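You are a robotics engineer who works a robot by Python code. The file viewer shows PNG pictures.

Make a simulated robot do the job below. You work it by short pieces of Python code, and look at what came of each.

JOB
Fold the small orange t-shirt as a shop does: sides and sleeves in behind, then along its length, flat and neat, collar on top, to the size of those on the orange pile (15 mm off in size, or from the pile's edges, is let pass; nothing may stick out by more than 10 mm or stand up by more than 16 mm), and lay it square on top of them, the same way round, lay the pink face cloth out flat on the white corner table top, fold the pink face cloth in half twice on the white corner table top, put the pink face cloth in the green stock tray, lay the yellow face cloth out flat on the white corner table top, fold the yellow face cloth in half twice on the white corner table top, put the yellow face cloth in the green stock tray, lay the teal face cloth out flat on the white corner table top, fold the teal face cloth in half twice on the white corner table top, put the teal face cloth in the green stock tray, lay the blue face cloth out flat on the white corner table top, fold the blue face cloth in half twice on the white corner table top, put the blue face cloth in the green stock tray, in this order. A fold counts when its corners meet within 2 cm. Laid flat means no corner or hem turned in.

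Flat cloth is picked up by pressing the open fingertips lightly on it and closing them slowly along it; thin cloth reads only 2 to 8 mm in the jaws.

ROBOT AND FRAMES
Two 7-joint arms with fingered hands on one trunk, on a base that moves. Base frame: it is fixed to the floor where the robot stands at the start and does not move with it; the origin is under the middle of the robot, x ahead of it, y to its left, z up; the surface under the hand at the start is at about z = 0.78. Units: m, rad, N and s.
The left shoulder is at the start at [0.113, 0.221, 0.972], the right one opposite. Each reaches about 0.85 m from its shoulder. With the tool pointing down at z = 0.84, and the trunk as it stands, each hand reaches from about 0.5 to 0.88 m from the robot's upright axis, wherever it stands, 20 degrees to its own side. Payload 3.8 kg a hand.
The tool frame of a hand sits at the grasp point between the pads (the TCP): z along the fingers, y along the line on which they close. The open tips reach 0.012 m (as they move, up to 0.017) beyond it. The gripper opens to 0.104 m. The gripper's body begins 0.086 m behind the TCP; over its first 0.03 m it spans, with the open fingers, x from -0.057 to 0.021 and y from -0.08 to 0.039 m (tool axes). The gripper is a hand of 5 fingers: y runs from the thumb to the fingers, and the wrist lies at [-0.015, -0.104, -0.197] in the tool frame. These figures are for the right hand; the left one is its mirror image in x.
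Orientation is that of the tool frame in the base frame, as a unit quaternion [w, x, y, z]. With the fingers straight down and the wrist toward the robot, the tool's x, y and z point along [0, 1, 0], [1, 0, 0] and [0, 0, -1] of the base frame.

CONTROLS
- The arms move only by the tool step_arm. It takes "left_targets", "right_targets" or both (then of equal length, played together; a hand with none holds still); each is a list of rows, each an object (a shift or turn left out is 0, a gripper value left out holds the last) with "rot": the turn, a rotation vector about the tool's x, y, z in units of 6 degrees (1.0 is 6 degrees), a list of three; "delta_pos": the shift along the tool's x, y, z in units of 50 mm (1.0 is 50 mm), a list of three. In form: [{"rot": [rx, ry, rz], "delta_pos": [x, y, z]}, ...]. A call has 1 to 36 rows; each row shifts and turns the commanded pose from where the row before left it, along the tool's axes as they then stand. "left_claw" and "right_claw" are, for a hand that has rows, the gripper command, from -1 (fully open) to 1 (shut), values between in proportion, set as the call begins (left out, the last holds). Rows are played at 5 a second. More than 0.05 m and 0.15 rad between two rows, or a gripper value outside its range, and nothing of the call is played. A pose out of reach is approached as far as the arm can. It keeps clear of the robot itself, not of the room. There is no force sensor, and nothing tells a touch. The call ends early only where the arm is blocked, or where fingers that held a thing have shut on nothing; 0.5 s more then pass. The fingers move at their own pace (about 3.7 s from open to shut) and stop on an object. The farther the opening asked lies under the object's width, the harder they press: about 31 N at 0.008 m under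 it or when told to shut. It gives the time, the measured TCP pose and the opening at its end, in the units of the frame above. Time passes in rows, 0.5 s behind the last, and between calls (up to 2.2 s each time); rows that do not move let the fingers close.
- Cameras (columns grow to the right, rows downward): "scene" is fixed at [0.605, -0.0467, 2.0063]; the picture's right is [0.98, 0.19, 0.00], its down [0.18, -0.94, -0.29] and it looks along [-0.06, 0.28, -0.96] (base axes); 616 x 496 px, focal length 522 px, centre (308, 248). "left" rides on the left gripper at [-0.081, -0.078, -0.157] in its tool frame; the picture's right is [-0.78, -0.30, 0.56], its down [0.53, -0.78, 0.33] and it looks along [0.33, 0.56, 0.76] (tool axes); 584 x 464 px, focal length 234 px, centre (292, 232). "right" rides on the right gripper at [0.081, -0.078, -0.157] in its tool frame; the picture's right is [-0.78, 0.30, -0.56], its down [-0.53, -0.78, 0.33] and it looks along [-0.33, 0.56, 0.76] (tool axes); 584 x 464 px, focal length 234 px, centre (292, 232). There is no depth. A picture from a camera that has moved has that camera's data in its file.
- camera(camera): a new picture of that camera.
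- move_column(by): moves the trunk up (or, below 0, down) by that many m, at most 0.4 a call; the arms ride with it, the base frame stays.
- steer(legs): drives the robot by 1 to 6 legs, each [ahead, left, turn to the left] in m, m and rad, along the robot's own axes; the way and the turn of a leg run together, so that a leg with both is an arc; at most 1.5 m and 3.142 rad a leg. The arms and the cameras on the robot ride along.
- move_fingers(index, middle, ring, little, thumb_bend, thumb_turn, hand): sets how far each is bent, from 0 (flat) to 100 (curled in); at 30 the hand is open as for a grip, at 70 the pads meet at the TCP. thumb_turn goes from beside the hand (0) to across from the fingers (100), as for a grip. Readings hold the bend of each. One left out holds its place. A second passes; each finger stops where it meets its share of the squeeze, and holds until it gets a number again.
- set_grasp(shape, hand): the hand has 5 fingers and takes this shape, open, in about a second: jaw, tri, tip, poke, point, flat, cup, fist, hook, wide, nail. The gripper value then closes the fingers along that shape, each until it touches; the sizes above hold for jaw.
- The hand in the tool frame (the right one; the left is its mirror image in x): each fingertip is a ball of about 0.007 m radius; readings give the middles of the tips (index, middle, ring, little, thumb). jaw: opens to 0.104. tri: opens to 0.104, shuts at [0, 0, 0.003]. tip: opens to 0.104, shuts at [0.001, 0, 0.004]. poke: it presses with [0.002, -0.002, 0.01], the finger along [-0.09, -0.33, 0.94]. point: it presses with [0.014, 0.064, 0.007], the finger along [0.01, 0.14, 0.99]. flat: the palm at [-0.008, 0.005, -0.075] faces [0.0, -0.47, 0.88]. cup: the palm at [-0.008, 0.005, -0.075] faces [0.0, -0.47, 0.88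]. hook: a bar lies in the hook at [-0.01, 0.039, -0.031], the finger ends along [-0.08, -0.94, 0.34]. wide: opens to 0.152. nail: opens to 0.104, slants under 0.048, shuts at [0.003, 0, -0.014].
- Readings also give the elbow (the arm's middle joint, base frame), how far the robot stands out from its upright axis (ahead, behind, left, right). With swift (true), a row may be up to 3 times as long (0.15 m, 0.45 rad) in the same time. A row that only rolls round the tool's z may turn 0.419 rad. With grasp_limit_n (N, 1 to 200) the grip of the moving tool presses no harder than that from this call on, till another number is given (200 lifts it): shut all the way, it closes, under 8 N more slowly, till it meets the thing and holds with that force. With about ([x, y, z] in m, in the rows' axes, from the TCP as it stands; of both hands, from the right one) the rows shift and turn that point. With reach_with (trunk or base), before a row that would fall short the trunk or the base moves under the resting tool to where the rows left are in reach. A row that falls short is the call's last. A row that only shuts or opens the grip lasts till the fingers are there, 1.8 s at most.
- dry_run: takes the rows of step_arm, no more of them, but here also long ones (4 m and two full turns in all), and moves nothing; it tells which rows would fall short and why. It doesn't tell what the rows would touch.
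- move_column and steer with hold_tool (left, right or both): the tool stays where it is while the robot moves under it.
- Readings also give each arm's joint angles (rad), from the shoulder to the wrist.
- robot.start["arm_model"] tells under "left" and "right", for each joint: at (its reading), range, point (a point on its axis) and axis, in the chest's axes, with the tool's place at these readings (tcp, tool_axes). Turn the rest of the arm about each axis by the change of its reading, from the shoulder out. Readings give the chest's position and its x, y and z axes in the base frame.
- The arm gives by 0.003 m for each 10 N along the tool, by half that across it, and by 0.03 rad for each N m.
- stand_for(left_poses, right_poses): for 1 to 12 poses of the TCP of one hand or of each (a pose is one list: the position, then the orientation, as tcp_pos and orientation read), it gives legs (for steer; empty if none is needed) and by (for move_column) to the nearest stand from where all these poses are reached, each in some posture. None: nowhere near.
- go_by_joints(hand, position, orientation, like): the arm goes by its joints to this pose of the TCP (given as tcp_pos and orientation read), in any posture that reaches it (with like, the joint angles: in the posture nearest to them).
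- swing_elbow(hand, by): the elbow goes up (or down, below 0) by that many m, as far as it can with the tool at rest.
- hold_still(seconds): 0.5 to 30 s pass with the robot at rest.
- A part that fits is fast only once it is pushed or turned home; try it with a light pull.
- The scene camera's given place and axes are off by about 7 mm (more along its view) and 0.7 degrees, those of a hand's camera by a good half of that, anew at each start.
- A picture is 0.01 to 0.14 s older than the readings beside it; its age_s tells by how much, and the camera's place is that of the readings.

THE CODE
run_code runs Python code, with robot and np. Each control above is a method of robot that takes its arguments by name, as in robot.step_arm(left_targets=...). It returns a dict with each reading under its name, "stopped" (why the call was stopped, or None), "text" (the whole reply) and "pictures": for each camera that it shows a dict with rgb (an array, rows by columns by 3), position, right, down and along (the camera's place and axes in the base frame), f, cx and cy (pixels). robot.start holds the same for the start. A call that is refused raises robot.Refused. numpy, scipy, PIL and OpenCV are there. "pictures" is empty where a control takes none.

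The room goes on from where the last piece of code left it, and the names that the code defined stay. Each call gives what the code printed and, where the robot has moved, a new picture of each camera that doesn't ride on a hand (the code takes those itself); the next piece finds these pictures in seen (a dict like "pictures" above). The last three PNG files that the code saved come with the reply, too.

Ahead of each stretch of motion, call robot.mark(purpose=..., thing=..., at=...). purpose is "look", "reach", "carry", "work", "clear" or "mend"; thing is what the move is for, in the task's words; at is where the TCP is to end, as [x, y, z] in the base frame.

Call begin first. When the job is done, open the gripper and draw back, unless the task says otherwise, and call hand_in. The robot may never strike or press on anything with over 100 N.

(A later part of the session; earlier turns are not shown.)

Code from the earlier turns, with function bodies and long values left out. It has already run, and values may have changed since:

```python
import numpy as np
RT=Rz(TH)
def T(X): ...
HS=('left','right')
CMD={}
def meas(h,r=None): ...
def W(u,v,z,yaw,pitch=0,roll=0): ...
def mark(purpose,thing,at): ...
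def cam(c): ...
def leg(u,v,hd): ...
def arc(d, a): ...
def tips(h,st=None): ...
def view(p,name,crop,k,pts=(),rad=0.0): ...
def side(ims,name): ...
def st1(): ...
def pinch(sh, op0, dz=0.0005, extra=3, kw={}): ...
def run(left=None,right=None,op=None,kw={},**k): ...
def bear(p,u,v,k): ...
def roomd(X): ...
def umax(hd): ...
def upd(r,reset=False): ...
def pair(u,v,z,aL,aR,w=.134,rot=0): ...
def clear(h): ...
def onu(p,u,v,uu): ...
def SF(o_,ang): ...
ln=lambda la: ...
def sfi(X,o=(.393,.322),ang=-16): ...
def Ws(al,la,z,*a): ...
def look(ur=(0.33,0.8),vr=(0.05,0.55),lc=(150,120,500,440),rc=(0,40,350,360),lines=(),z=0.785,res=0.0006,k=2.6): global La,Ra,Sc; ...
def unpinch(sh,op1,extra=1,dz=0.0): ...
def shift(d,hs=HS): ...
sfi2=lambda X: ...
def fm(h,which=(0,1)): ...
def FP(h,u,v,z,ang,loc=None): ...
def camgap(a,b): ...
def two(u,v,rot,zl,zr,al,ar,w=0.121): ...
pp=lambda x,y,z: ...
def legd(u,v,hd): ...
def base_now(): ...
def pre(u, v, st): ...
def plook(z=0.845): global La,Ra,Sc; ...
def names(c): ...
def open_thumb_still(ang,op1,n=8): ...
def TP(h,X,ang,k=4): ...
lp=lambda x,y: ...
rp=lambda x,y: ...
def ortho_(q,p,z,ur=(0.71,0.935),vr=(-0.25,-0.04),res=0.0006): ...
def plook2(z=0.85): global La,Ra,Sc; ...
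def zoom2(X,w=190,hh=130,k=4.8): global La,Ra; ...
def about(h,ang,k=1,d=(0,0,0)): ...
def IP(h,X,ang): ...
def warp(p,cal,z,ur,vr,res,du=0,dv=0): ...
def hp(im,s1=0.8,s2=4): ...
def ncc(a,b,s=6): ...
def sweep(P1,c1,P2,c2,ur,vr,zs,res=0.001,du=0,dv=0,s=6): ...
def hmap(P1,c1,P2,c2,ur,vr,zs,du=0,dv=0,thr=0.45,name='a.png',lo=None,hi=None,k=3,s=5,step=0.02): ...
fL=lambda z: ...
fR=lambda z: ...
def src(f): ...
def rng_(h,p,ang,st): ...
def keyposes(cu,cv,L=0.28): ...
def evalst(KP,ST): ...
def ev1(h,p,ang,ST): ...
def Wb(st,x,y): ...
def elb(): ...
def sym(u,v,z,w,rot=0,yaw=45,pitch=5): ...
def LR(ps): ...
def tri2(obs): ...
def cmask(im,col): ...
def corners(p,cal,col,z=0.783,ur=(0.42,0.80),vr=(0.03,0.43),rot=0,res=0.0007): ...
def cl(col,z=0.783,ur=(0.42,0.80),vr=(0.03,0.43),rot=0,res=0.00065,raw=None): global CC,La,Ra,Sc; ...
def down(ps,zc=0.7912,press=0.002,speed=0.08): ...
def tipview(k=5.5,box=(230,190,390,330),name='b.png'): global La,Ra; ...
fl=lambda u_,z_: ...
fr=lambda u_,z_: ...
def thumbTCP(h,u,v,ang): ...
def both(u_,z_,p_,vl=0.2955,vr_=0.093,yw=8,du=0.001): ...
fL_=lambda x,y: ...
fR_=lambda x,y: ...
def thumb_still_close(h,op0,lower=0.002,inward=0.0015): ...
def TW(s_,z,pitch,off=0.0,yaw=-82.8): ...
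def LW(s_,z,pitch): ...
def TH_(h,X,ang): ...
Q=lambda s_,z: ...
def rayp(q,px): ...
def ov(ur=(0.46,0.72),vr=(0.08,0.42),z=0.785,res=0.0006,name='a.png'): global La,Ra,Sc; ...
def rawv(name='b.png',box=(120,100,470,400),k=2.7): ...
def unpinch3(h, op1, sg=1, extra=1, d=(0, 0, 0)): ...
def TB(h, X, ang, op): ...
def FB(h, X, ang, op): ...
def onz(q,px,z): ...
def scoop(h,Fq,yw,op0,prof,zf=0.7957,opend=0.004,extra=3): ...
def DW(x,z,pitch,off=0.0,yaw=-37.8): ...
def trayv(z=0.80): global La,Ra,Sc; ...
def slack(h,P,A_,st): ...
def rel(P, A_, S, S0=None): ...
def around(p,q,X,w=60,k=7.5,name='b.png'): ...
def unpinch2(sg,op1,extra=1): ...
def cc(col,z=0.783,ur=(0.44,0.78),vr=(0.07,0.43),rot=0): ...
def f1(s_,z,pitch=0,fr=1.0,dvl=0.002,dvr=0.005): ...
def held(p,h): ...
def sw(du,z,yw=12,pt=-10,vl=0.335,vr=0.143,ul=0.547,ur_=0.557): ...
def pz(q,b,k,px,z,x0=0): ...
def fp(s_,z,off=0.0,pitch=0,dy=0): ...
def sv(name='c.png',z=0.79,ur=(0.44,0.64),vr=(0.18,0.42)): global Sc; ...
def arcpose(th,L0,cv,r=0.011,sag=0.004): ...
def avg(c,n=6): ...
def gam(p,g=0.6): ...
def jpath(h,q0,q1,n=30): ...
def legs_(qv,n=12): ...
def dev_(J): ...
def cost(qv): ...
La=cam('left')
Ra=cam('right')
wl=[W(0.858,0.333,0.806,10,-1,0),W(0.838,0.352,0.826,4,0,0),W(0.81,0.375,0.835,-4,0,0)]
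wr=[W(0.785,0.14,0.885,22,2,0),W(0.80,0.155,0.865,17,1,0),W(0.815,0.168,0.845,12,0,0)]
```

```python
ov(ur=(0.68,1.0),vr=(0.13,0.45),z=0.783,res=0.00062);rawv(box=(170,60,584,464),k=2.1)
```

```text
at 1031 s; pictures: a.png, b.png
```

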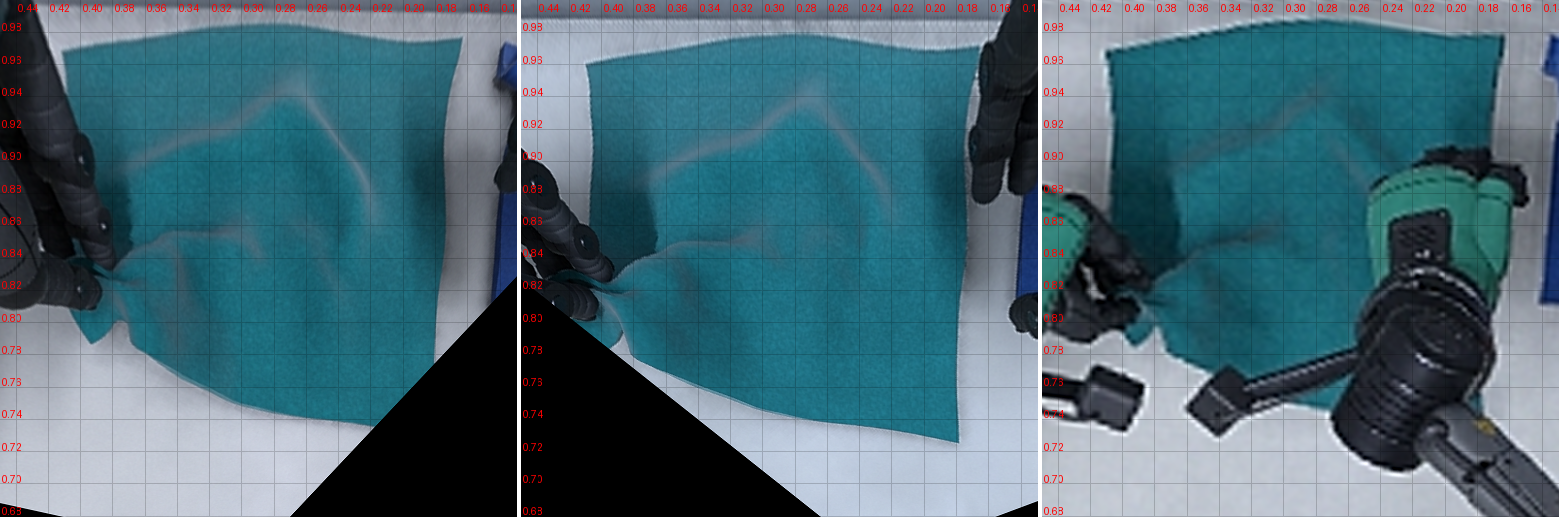

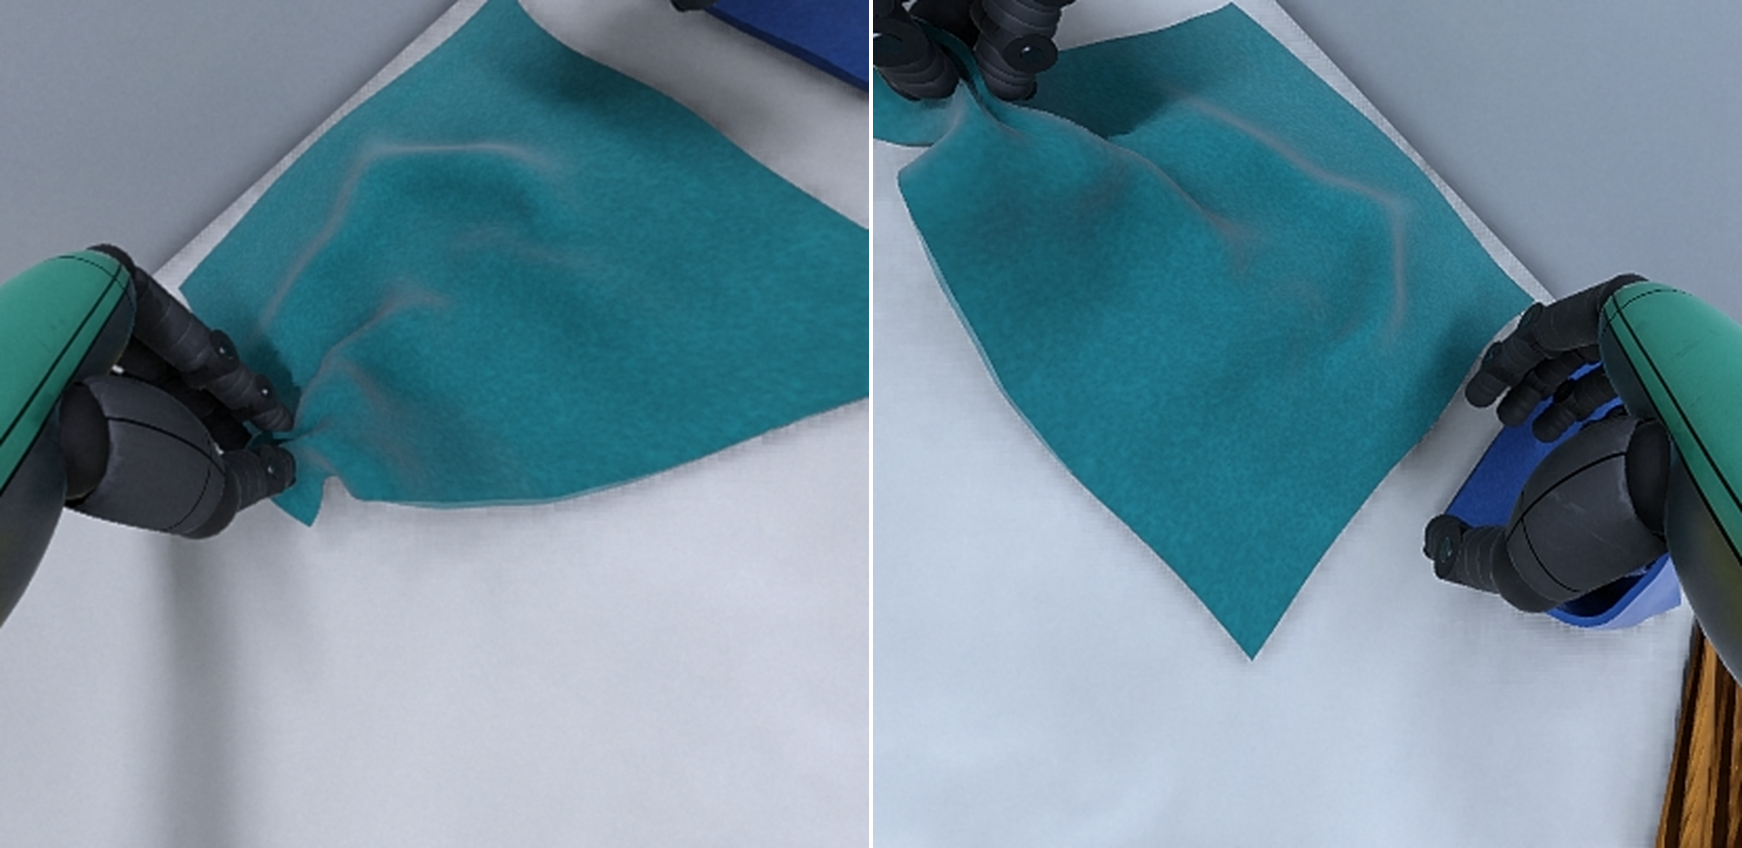

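```python
ERR={h:meas(h)[0]-CMD[h][0] for h in HS}
FR=np.array([0.752,0.207])
wr=[FB('right',(0.80,0.19,0.83),(11,-3,0),0.045),FB('right',(0.757,0.205,0.808),(10,-7,0),0.045),FB('right',(FR[0],FR[1],0.7853),(10,-8,0),0.045)]
wl=[W(0.805,0.385,0.828,-5,-3,0),W(0.797,0.395,0.817,-6,-7,0),W(0.79,0.402,0.809,-6,-10,0)]
print([round(camgap(a,b),3) for a,b in zip(wl,wr)])
mark('work','teal face cloth',wr[-1])
run(left=wl,right=wr,speed=0.07);st1();elb();print(tips('right')@RT)
ov(ur=(0.68,1.0),vr=(0.13,0.45),z=0.783,res=0.00062);rawv(box=(170,60,584,464),k=2.1)
```

```text
[np.float64(0.072), np.float64(0.089), np.float64(0.096)]
l cz 0.8090 err [ 1.2 -0.   0.6] op 0.0 tipz [0.8044 0.8054 0.8084] b [69.0, 71.0, 72.0, 72.0, 68.0, 100.0] | r cz 0.7939 err [ 0.6 -0.4  0.4] op 0.0451 tipz [0.7862 0.7869 0.7956] b [53.0, 53.0, 53.0, 53.0, 54.0, 100.0]
l elbow [0.405 0.509 1.018] r elbow [ 0.459 -0.089  1.051]
[[0.74957261 0.21406335 0.78621676]
 [0.75400964 0.19768529 0.78688881]
 [0.75680772 0.18040411 0.79003234]
 [0.76386974 0.16630366 0.80179861]
 [0.69286985 0.19842011 0.79559947]]
at 1034 s; pictures: scene, a.png, b.png
```

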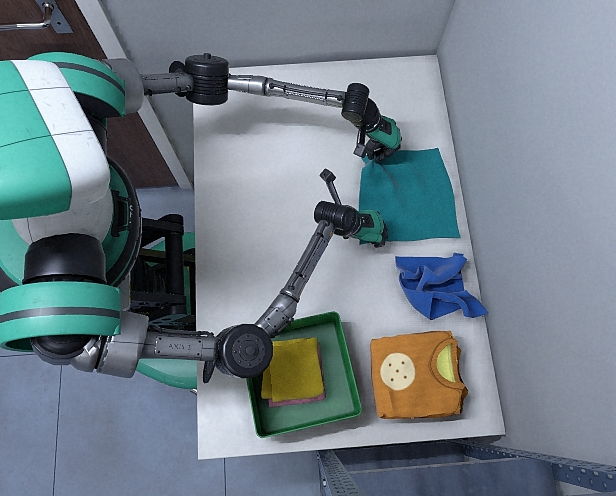

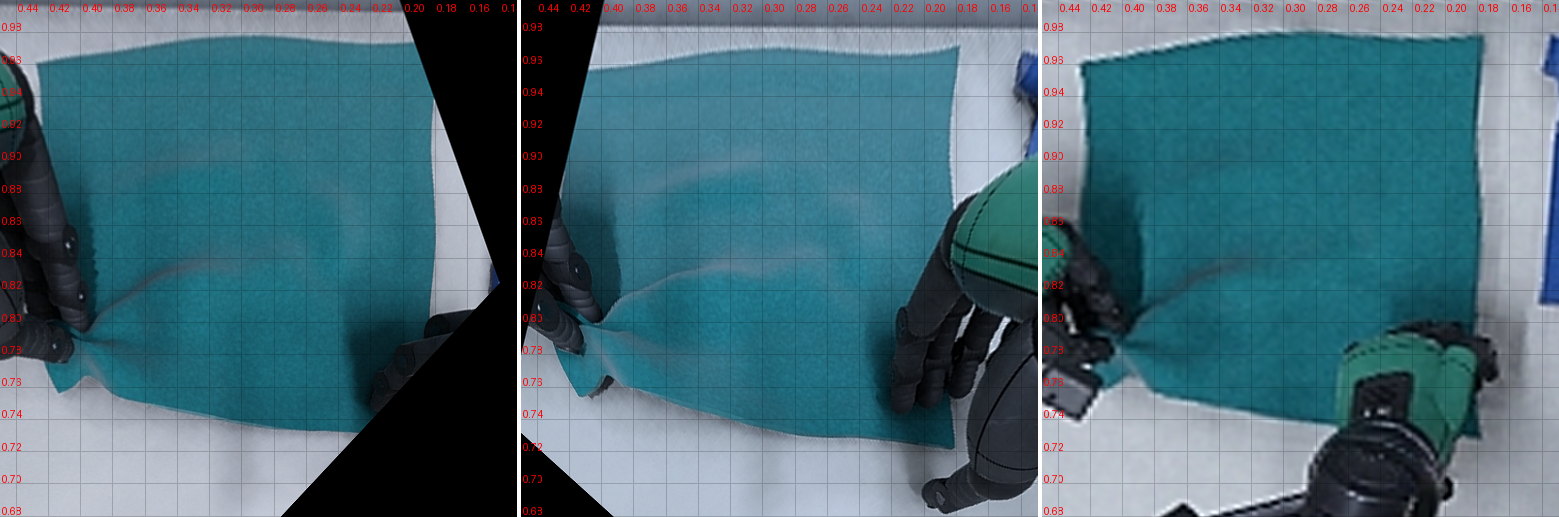

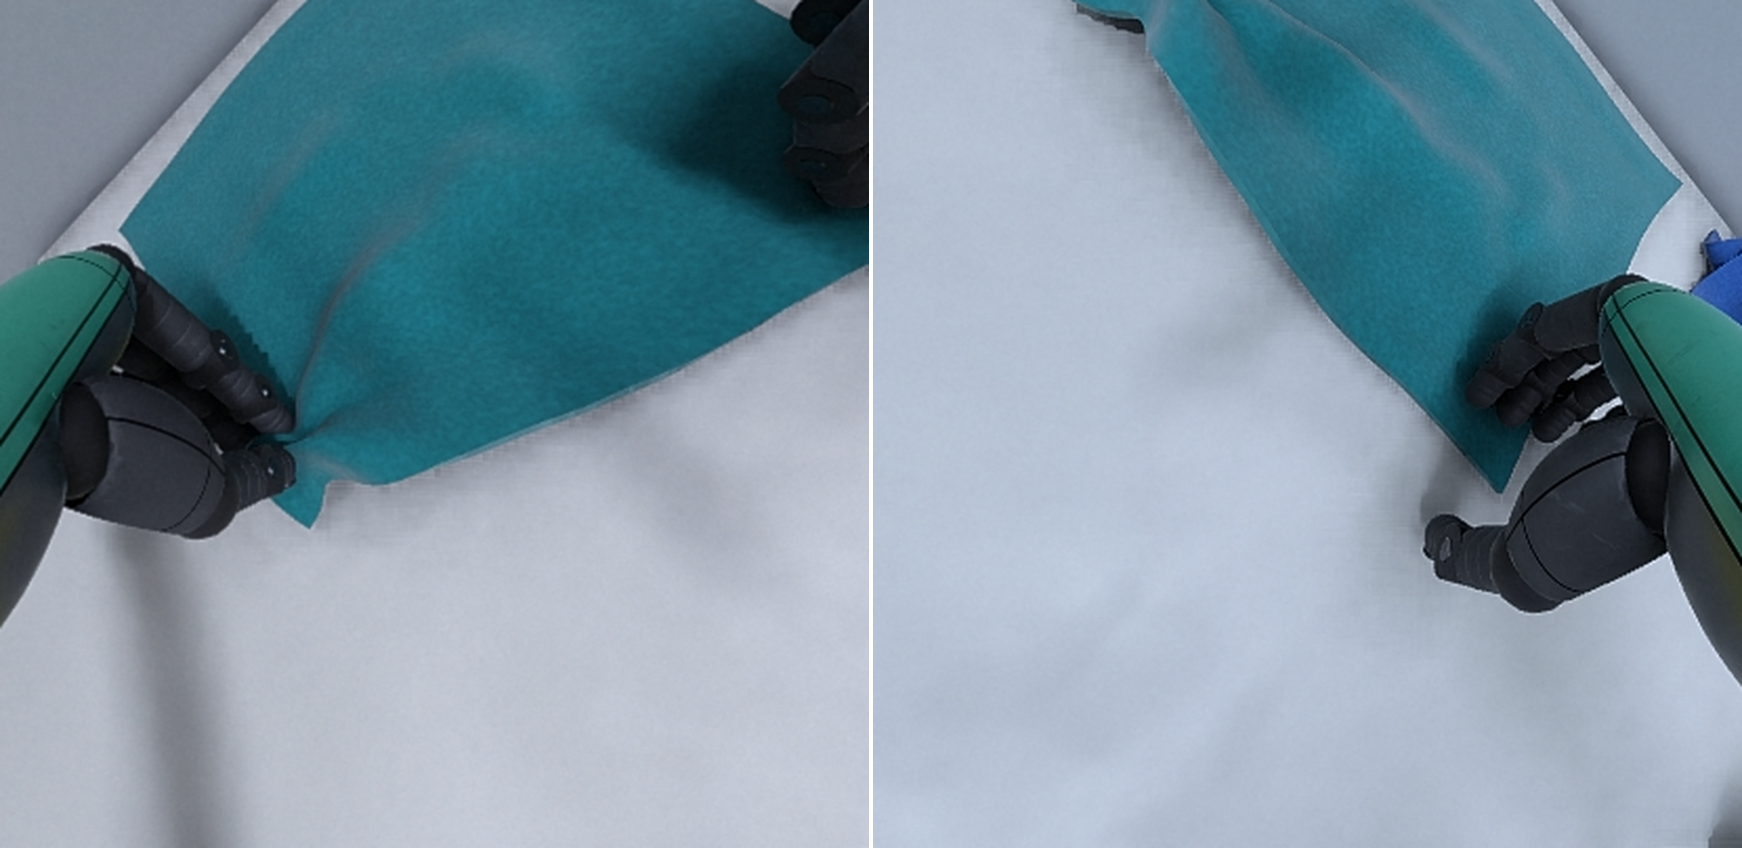

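```python
mark('work','teal face cloth',W(0.555,0.342,0.807,-7,-12,0))
wr=[FB('right',(FR[0]-0.02,FR[1]+0.001,0.7843),(10,-8,0),0.045),FB('right',(FR[0]-0.152,FR[1]+0.008,0.7843),(10,-8,0),0.045)]
wl=[W(0.771,0.403,0.809,-6,-10,0),W(0.644,0.411,0.807,-6,-12,0)]
run(left=wl,right=wr,speed=0.10);st1();elb()
d,a=leg(0.057,0.11,0);upd(robot.steer(legs=[arc(d,a)]),True);print(base_now());st1();elb();print(T(CMD['left'][0]),T(CMD['right'][0]))
ov(ur=(0.44,0.78),vr=(0.07,0.41),z=0.783,res=0.00065);rawv(box=(170,60,584,464),k=2.1)
```

```text
l cz 0.8070 err [-0.6  0.1  0. ] op 0.0 tipz [0.8012 0.8028 0.8063] b [69.0, 71.0, 72.0, 72.0, 68.0, 100.0] | r cz 0.7929 err [ 1.1 -0.3  2.3] op 0.0445 tipz [0.7873 0.7867 0.7963] b [53.0, 53.0, 53.0, 53.0, 53.0, 100.0]
l elbow [0.303 0.603 1.003] r elbow [ 0.435 -0.139  1.03 ]
(np.float64(0.0576307498273637), np.float64(0.11051835446809645), np.float64(0.14174780707147505))
l cz 0.8071 err [0. 0. 0.] op 0.0 tipz [0.8013 0.8029 0.8064] b [69.0, 71.0, 72.0, 72.0, 68.0, 100.0] | r cz 0.7950 err [0. 0. 0.] op 0.0445 tipz [0.7864 0.7877 0.7961] b [53.0, 53.0, 53.0, 53.0, 53.0, 100.0]
l elbow [0.228 0.535 1.003] r elbow [ 0.341 -0.21   1.03 ]
[0.56338831 0.3356484  0.8071    ] [0.48524969 0.13845833 0.795     ]
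at 1038 s; pictures: scene, a.png, b.png
```

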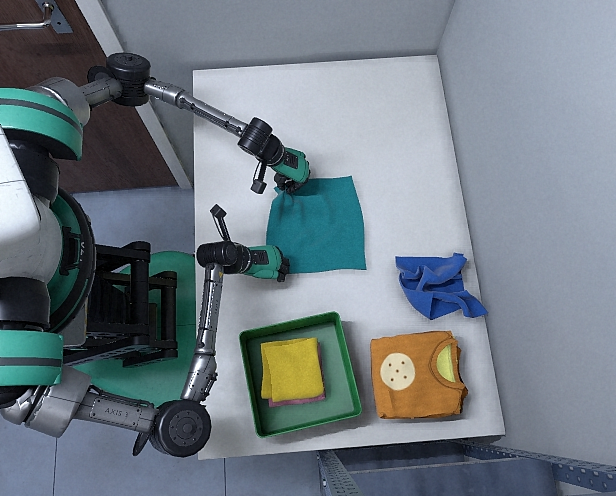

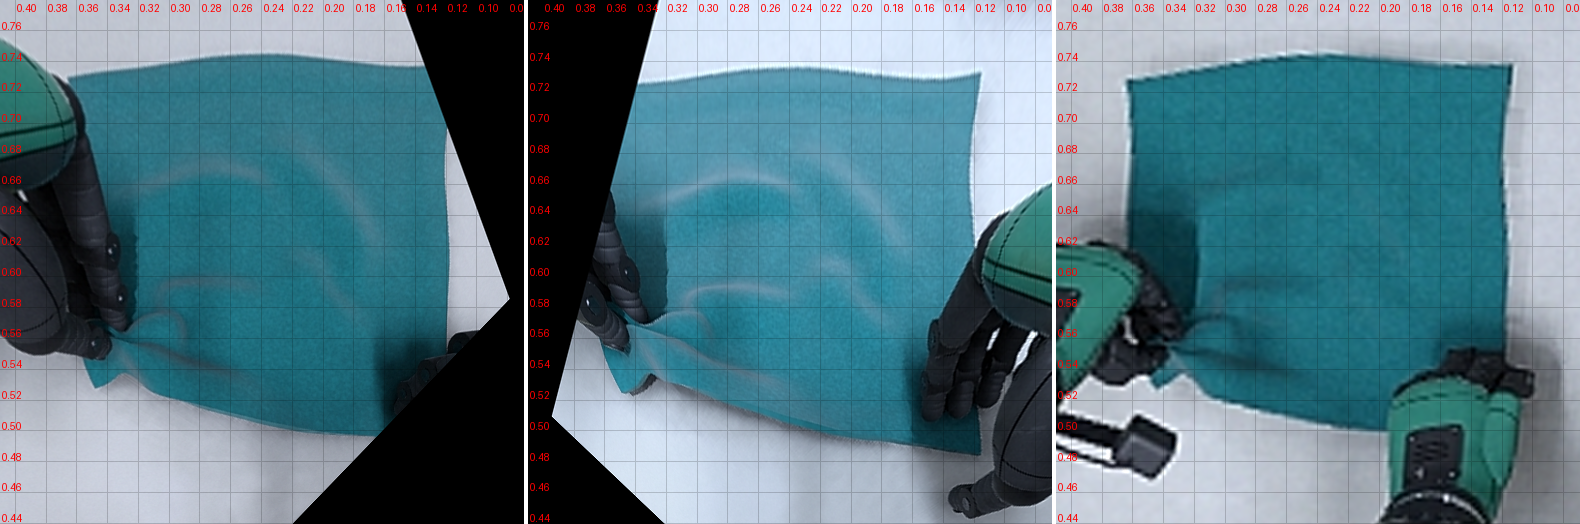

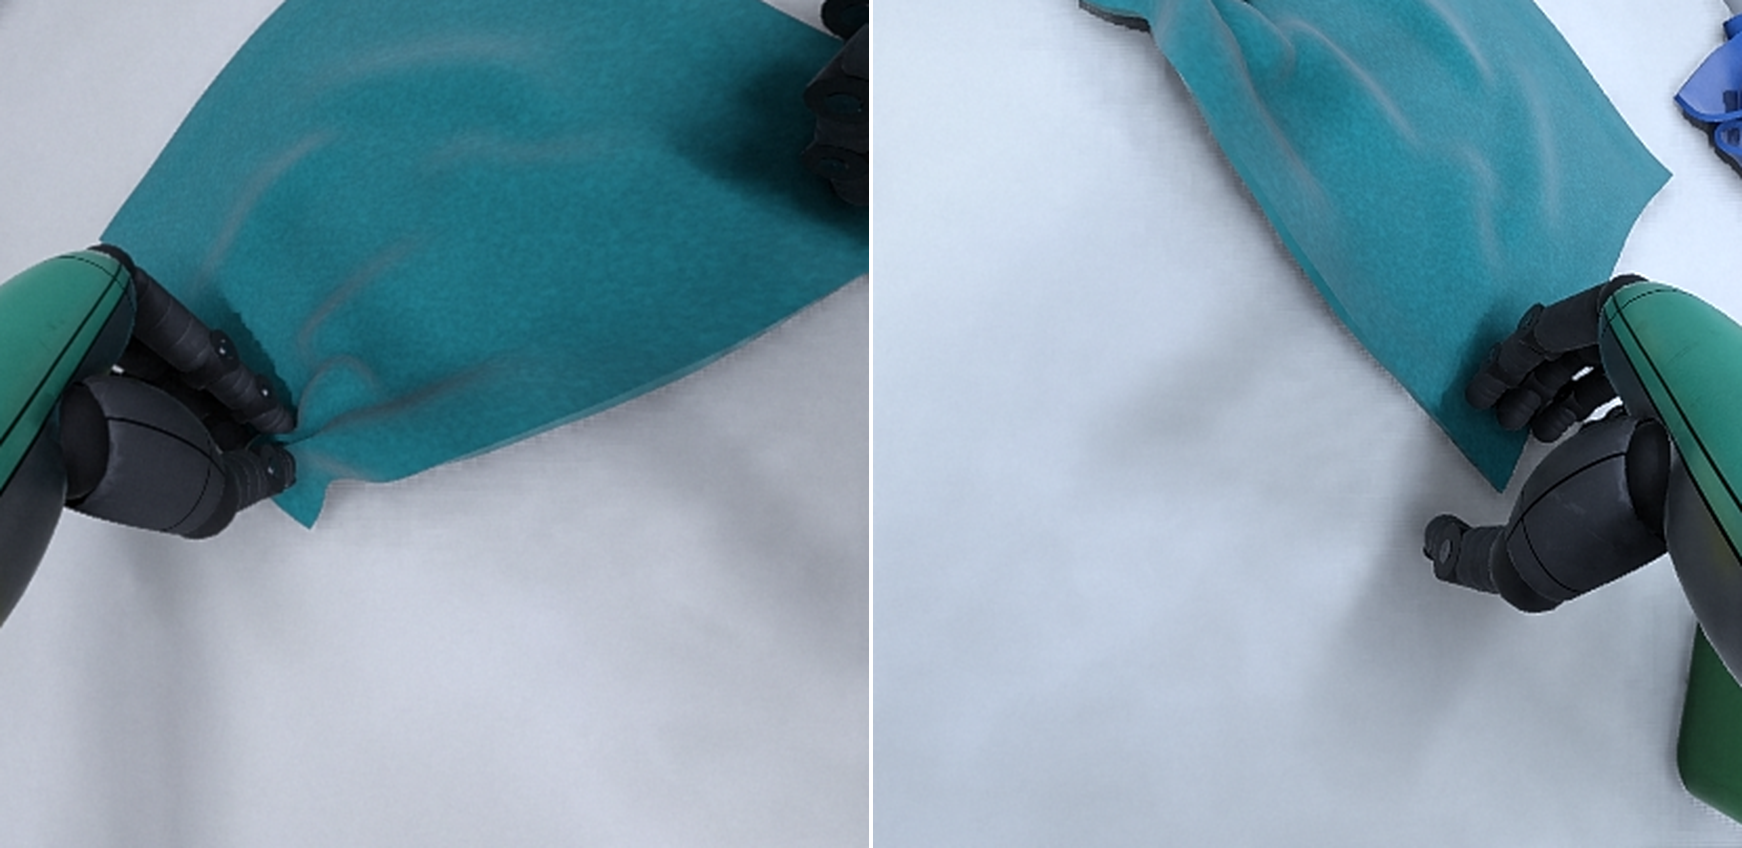

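```python
ERR={h:np.zeros(3) for h in HS}
mark('clear','teal face cloth',W(0.54,0.345,0.87,-8,-5,0))
run(left=[W(0.561,0.343,0.806,-7,-13,0)],speed=0.04)
unpinch2({'left':1},0.044)
pl=T(CMD['left'][0]);pr=T(CMD['right'][0])
run(left=[W(pl[0]-0.003,pl[1],0.835,-8,-10,0),W(pl[0]+0.02,pl[1],0.87,-8,-5,0)],right=[W(pr[0]+0.002,pr[1],0.825,10,-7,0),W(0.54,0.135,0.87,9,-5,0)],speed=0.09);st1();elb()
ov(ur=(0.44,0.78),vr=(0.07,0.41),z=0.783,res=0.00065);rawv(box=(170,60,584,464),k=2.1)
```

```text
l cz 0.8700 err [ 0.3 -0.6  0. ] op 0.0447 tipz [0.8635 0.864  0.8696] b [53.0, 53.0, 53.0, 53.0, 51.0, 100.0] | r cz 0.8700 err [ 0.2 -0.2  0.6] op 0.0453 tipz [0.8634 0.8634 0.8703] b [53.0, 53.0, 53.0, 53.0, 53.0, 100.0]
l elbow [0.211 0.56  1.024] r elbow [ 0.358 -0.208  1.064]
at 1043 s; pictures: scene, a.png, b.png
```

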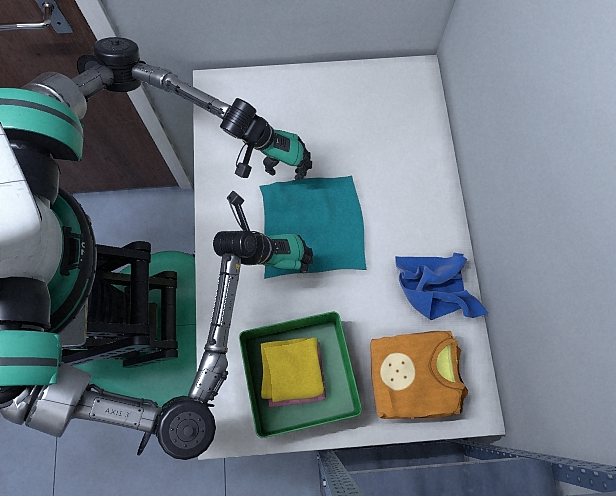

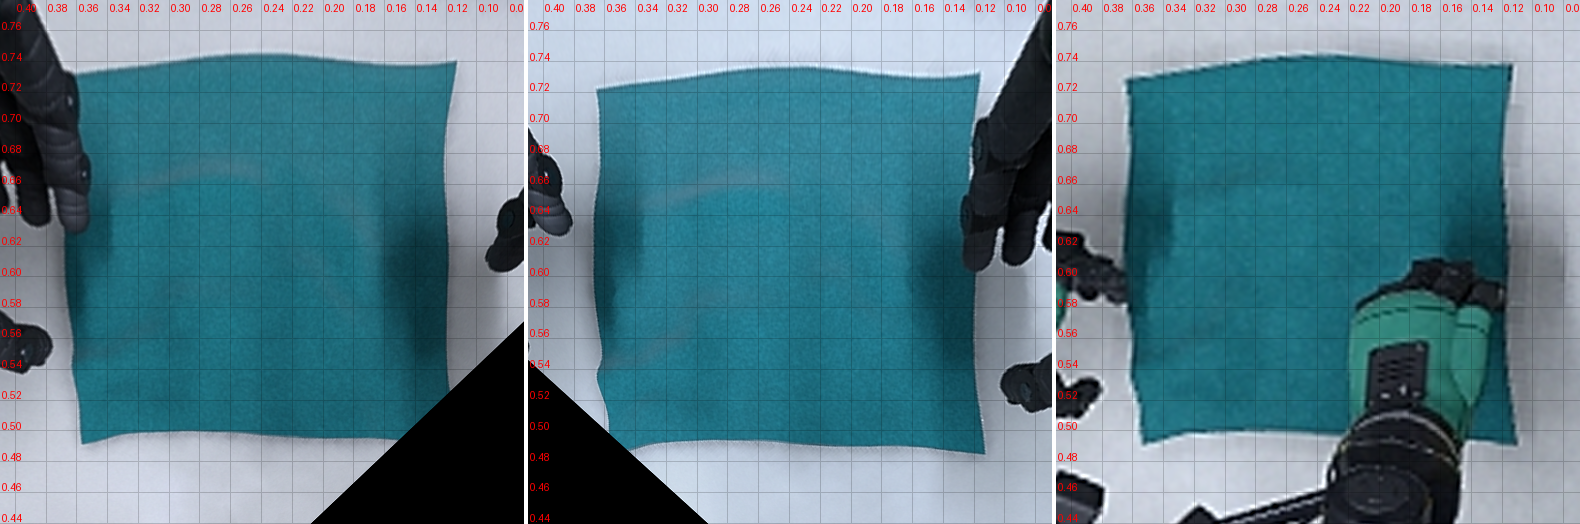

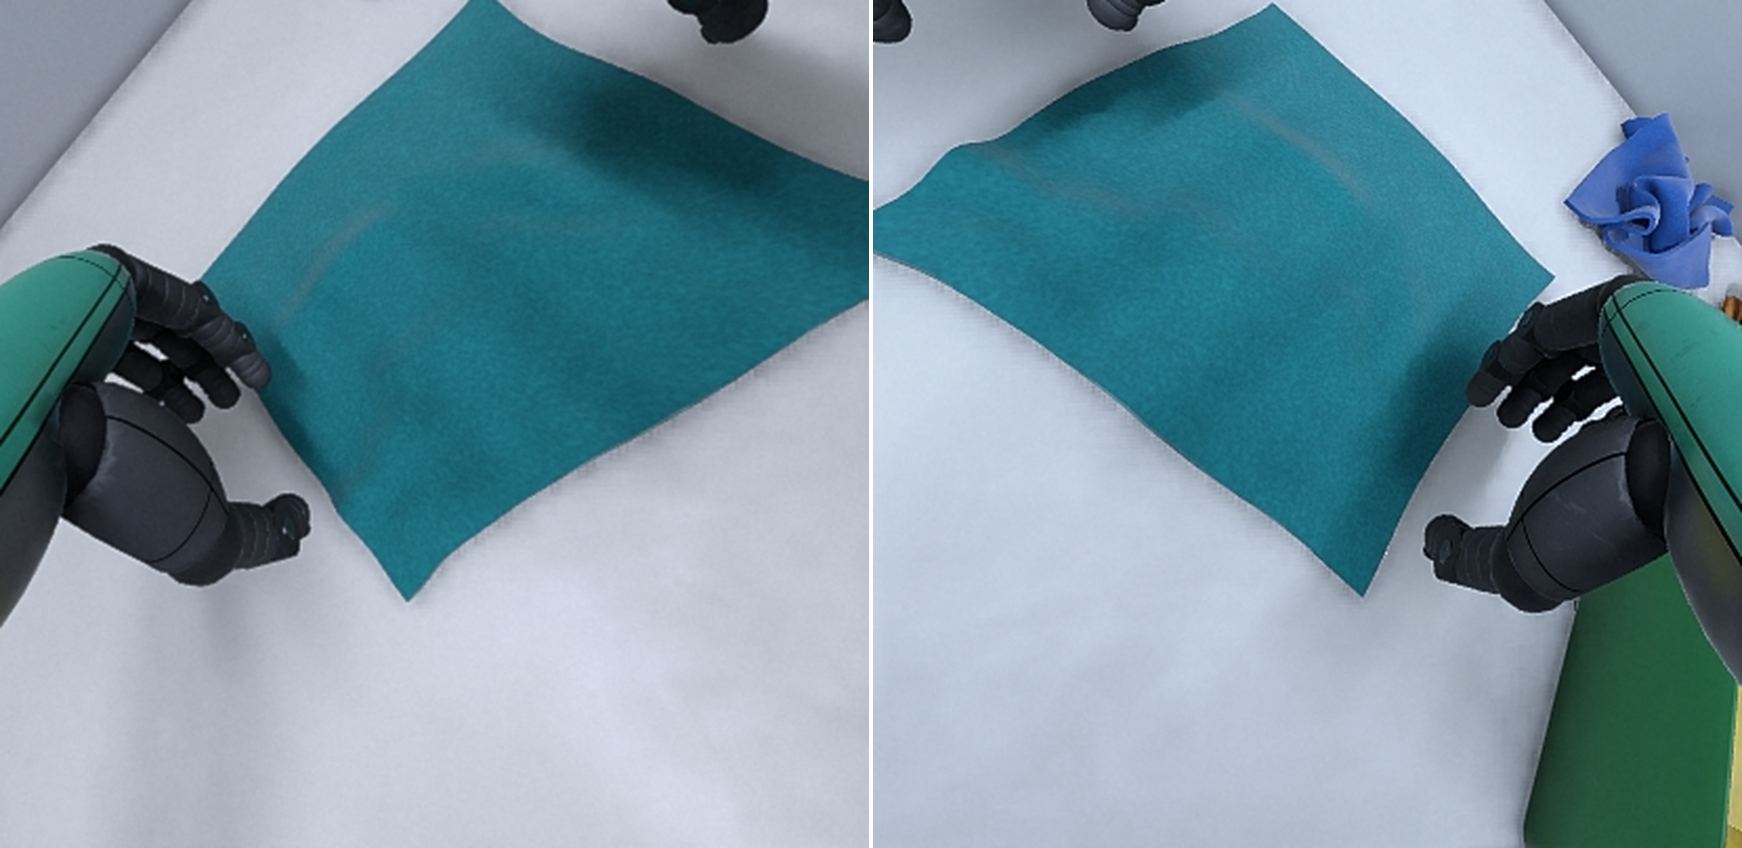

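```python
o=cc('teal')
```

```text
L nl,nr,fr,fl [[0.493, 0.358], [0.525, 0.117], [0.74, 0.114], [0.731, 0.362]]
R nl,nr,fr,fl [[0.496, 0.356], [0.485, 0.113], [0.732, 0.117], [0.722, 0.364]]
S nl,nr,fr,fl [[0.493, 0.353], [0.492, 0.11], [0.737, 0.113], [0.729, 0.362]]
at 1043 s; pictures: none, as the robot has not moved
```

```python
TL=np.array([0.690,0.343]);TR=np.array([0.686,0.139])
wl=[TB('left',(0.64,0.345,0.855),(-8,-2,0),0.04),TB('left',(TL[0],TL[1],0.806),(-8,-1,0),0.04)]
wr=[TB('right',(0.62,0.136,0.857),(8,-2,0),0.04),TB('right',(TR[0],TR[1],0.806),(8,-1,0),0.04)]
mark('reach','teal face cloth',TB('left',(TL[0],TL[1],0.7838),(-8,-1,0),0.04))
run(left=wl,right=wr,speed=0.14,op={'left':0.04,'right':0.04});st1();print(tips('left')@RT,tips('right')@RT)
ov(ur=(0.64,0.79),vr=(0.08,0.40),z=0.783,res=0.0006);tipview()
```

```text
l cz 0.8100 err [ 0.8 -0.6 -0.5] op 0.0408 tipz [0.8059 0.8049 0.8079] b [54.0, 55.0, 55.0, 54.0, 53.0, 100.0] | r cz 0.8100 err [-0.  -0.5  0.2] op 0.0405 tipz [0.8057 0.8062 0.8079] b [55.0, 55.0, 55.0, 54.0, 54.0, 100.0]
[[0.74413524 0.32871886 0.80586559]
 [0.7462187  0.34589823 0.80491246]
 [0.74990929 0.36253947 0.80823338]
 [0.75418878 0.37725706 0.82123793]
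 [0.68992584 0.34235139 0.80793798]] [[0.73949035 0.15208056 0.80568157]
 [0.74158943 0.13611704 0.80619141]
 [0.74420669 0.11830947 0.80939771]
 [0.74991476 0.10418211 0.82223693]
 [0.68514121 0.1382181  0.80793629]]
at 1045 s; pictures: scene, a.png, b.png
```

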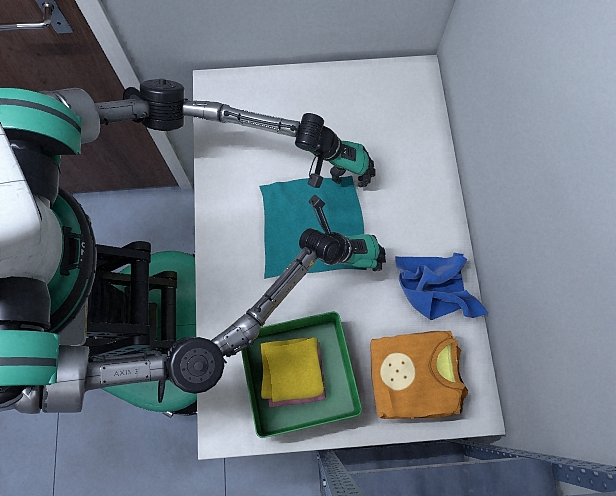

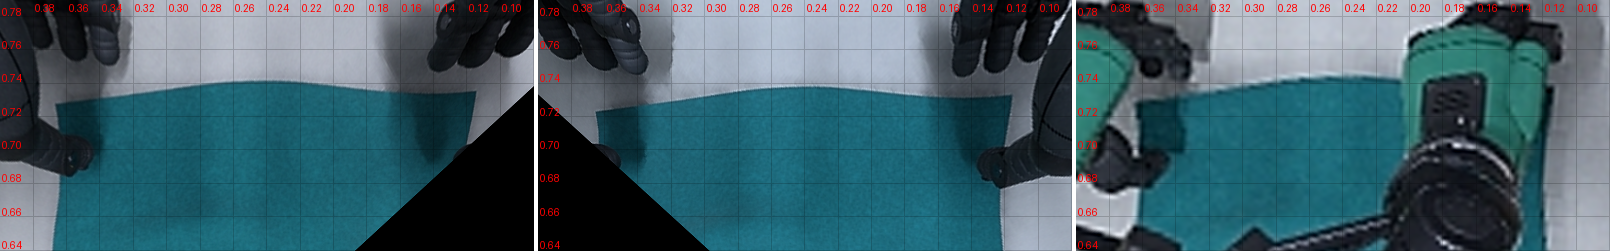

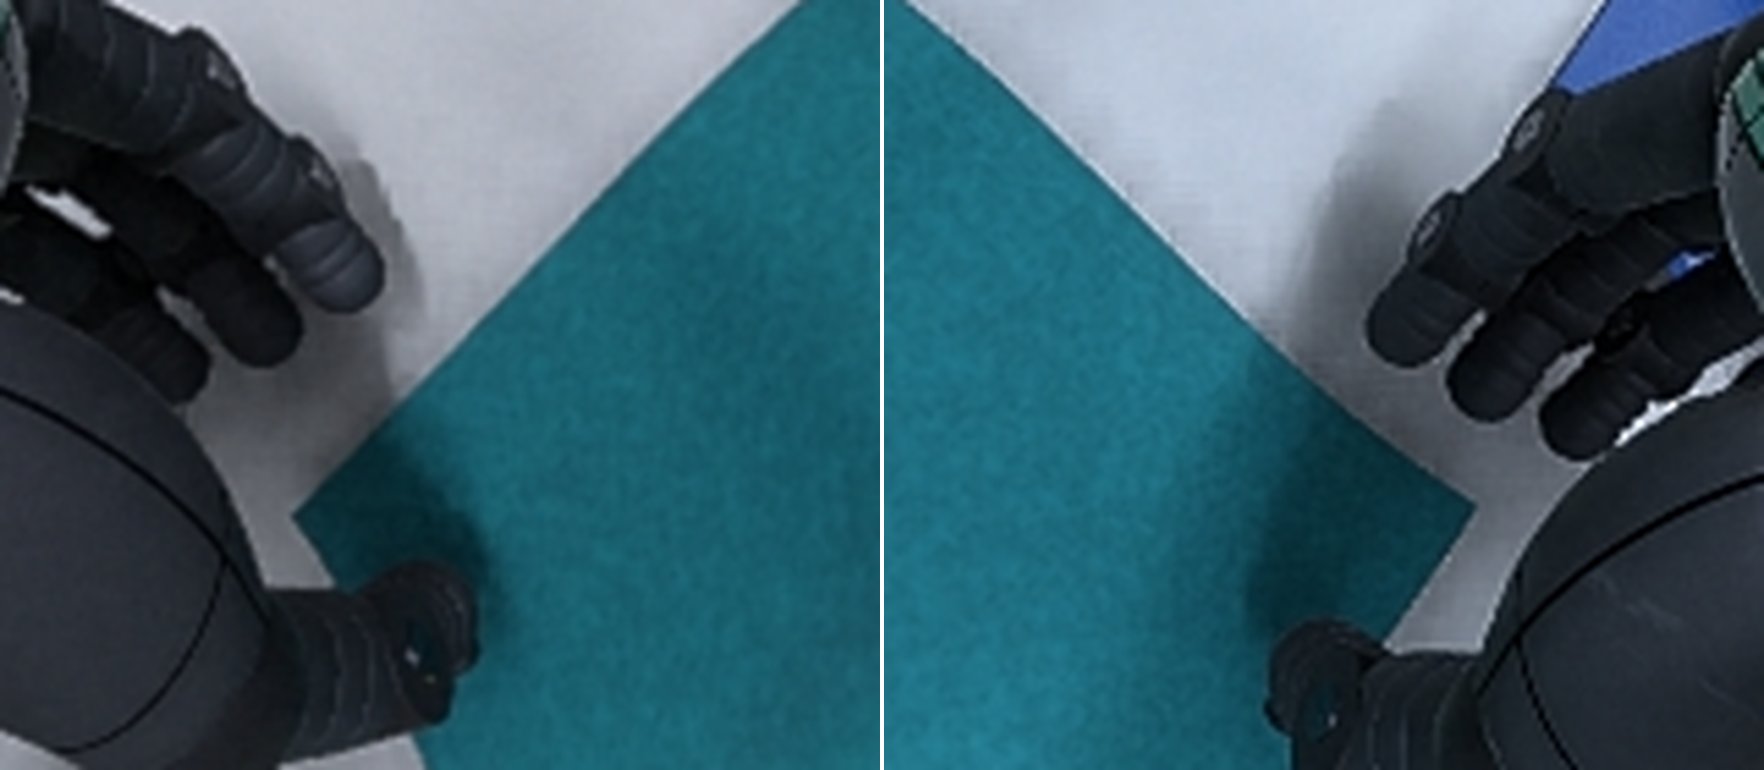

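```python
ERR={h:meas(h)[0]-CMD[h][0] for h in HS}
TL=np.array([0.686,0.343]);TR=np.array([0.686,0.142])
run(left=[TB('left',(TL[0],TL[1],0.795),(-8,-1,0),0.04),TB('left',(TL[0],TL[1],0.7845),(-8,-1,0),0.04)],right=[TB('right',(TR[0],TR[1],0.795),(8,-1,0),0.04),TB('right',(TR[0],TR[1],0.7845),(8,-1,0),0.04)],speed=0.05)
run(left=[TB('left',(TL[0]+0.007,TL[1],0.7838),(-8,-1,0),0.04)],right=[TB('right',(TR[0]+0.001,TR[1],0.7838),(8,-1,0),0.04)],speed=0.02);st1()
ov(ur=(0.46,0.79),vr=(0.08,0.40),z=0.783,res=0.00062)
mark('work','teal face cloth',W(0.54,0.343,0.813,-8,0,0))
pinch({'left':-1,'right':-1},0.04,dz=0);st1();print(tips('left')@RT,tips('right')@RT);tipview()
```

```text
l cz 0.7883 err [-0.4 -0.4  1.1] op 0.0409 tipz [0.7857 0.7848 0.7879] b [54.0, 55.0, 55.0, 54.0, 53.0, 100.0] | r cz 0.7876 err [-0.2  0.2  1.6] op 0.0385 tipz [0.7847 0.7852 0.7853] b [55.0, 55.0, 55.0, 54.0, 57.0, 100.0]
l cz 0.7883 err [-0.3 -1.3  2.4] op 0.0 tipz [0.7856 0.7868 0.7868] b [68.0, 71.0, 72.0, 72.0, 69.0, 100.0] | r cz 0.7876 err [-0.2  0.7  3.5] op 0.0 tipz [0.786  0.784  0.7866] b [67.0, 69.0, 72.0, 72.0, 70.0, 100.0]
[[0.70509355 0.33526092 0.78562519]
 [0.70576943 0.35081611 0.78676067]
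 [0.70470081 0.36873257 0.79112742]
 [0.7090164  0.38467767 0.80291468]
 [0.69022122 0.34289253 0.7867532 ]] [[0.70008343 0.15200351 0.78602928]
 [0.70219851 0.13564166 0.78400283]
 [0.70002598 0.11561766 0.79074592]
 [0.70412226 0.10183699 0.80338924]
 [0.68421409 0.14366324 0.78658064]]
at 1050 s; pictures: scene, a.png, b.png
```

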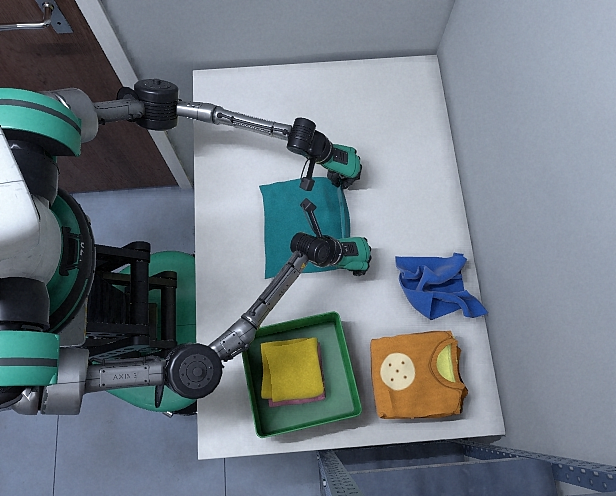

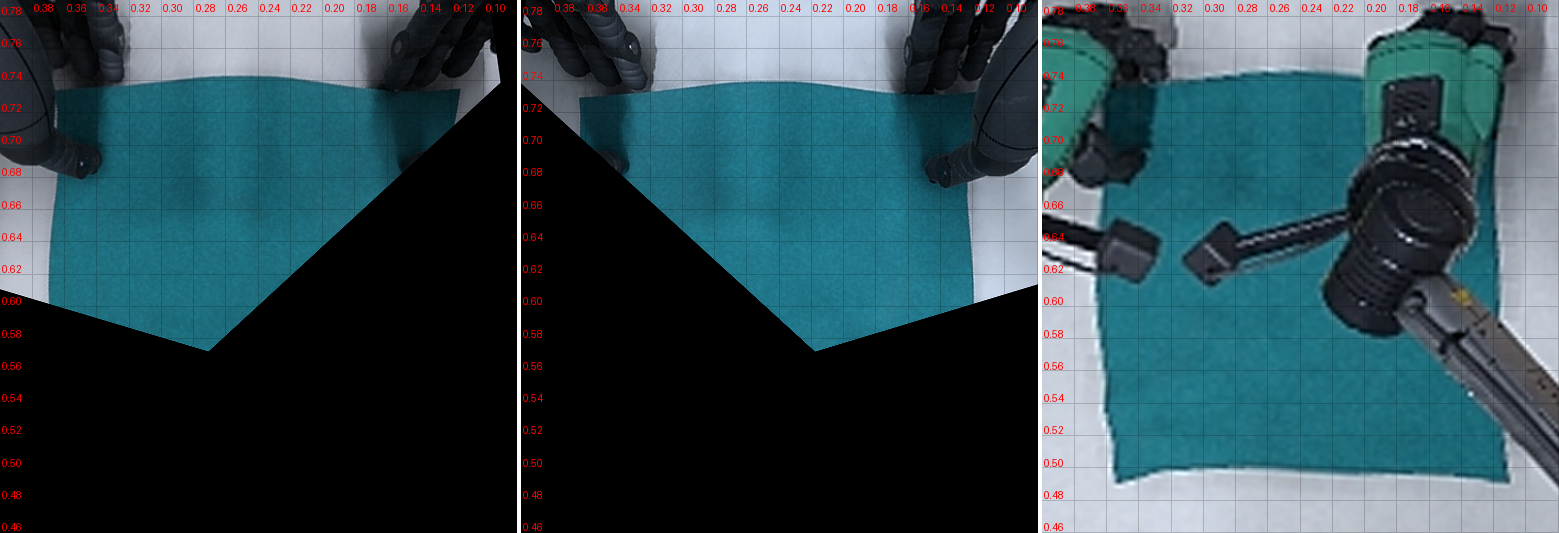

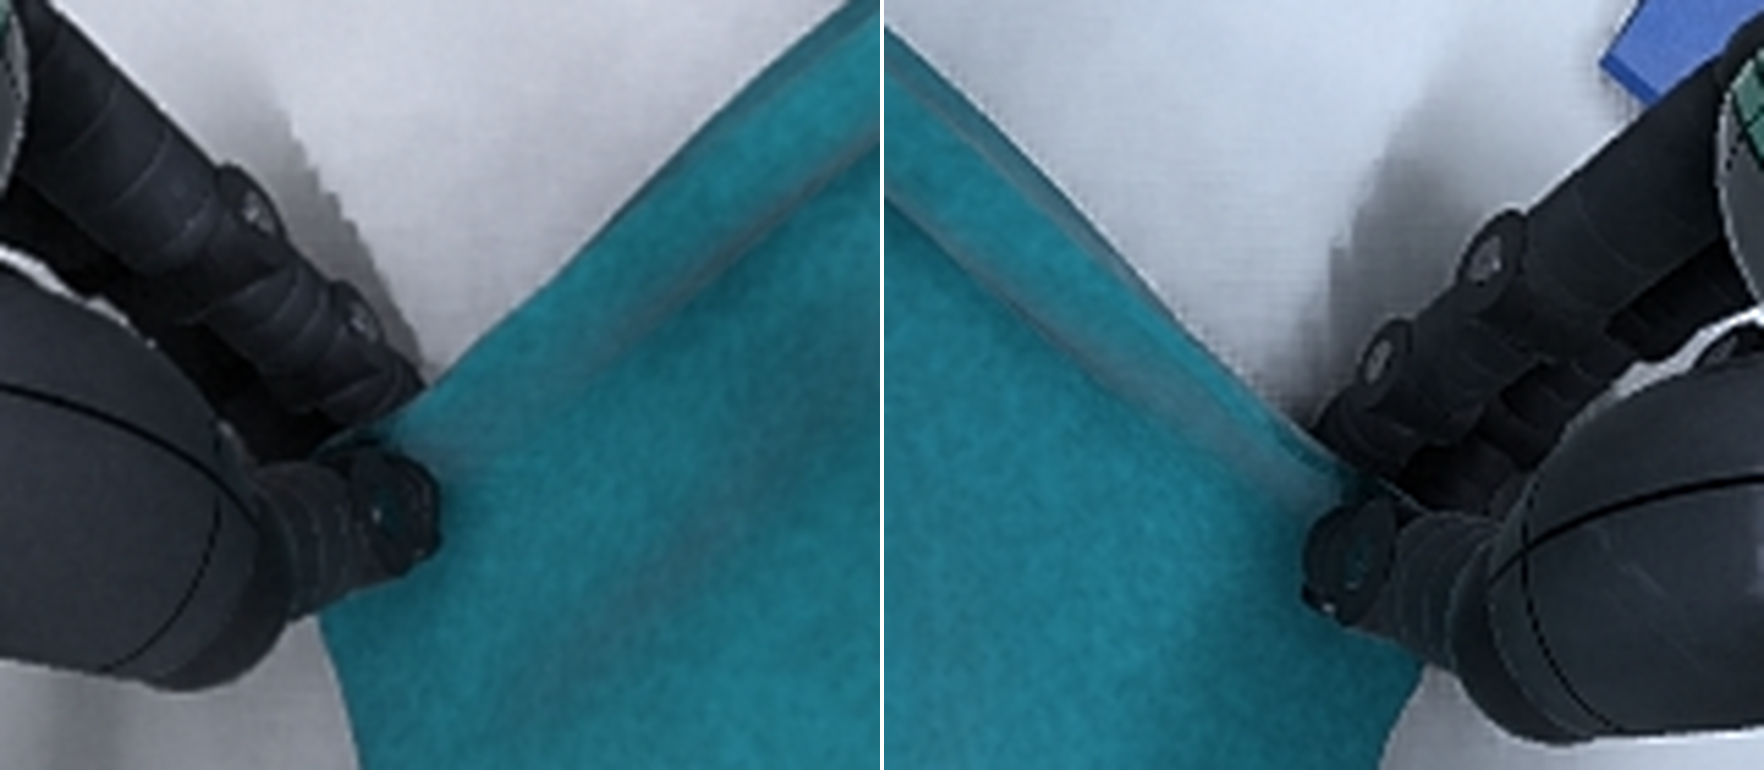

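```python
PL=T(CMD['left'][0]);PR=T(CMD['right'][0]);print(PL,PR)
ps=[f1(s_,z_,fr=min(1,s_/0.12),dvl=0.001,dvr=0.003) for s_,z_ in [(0.006,0.812),(0.026,0.838),(0.056,0.858),(0.088,0.865),(0.118,0.855),(0.138,0.838)]]
run(**LR(ps),speed=0.08);st1()
ov(ur=(0.46,0.68),vr=(0.08,0.40),z=0.79,res=0.00062);rawv(box=(190,90,500,420),k=2.7)
```

```text
[0.70118539 0.34229007 0.78833875] [0.69600604 0.14374033 0.78763875]
l cz 0.8380 err [ 0.5 -0.7  0.4] op 0.0 tipz [0.8347 0.8341 0.8356] b [69.0, 71.0, 72.0, 72.0, 69.0, 100.0] | r cz 0.8380 err [0.5 0.1 0.2] op 0.0 tipz [0.8325 0.8311 0.8345] b [67.0, 69.0, 72.0, 72.0, 70.0, 100.0]
at 1053 s; pictures: scene, a.png, b.png
```

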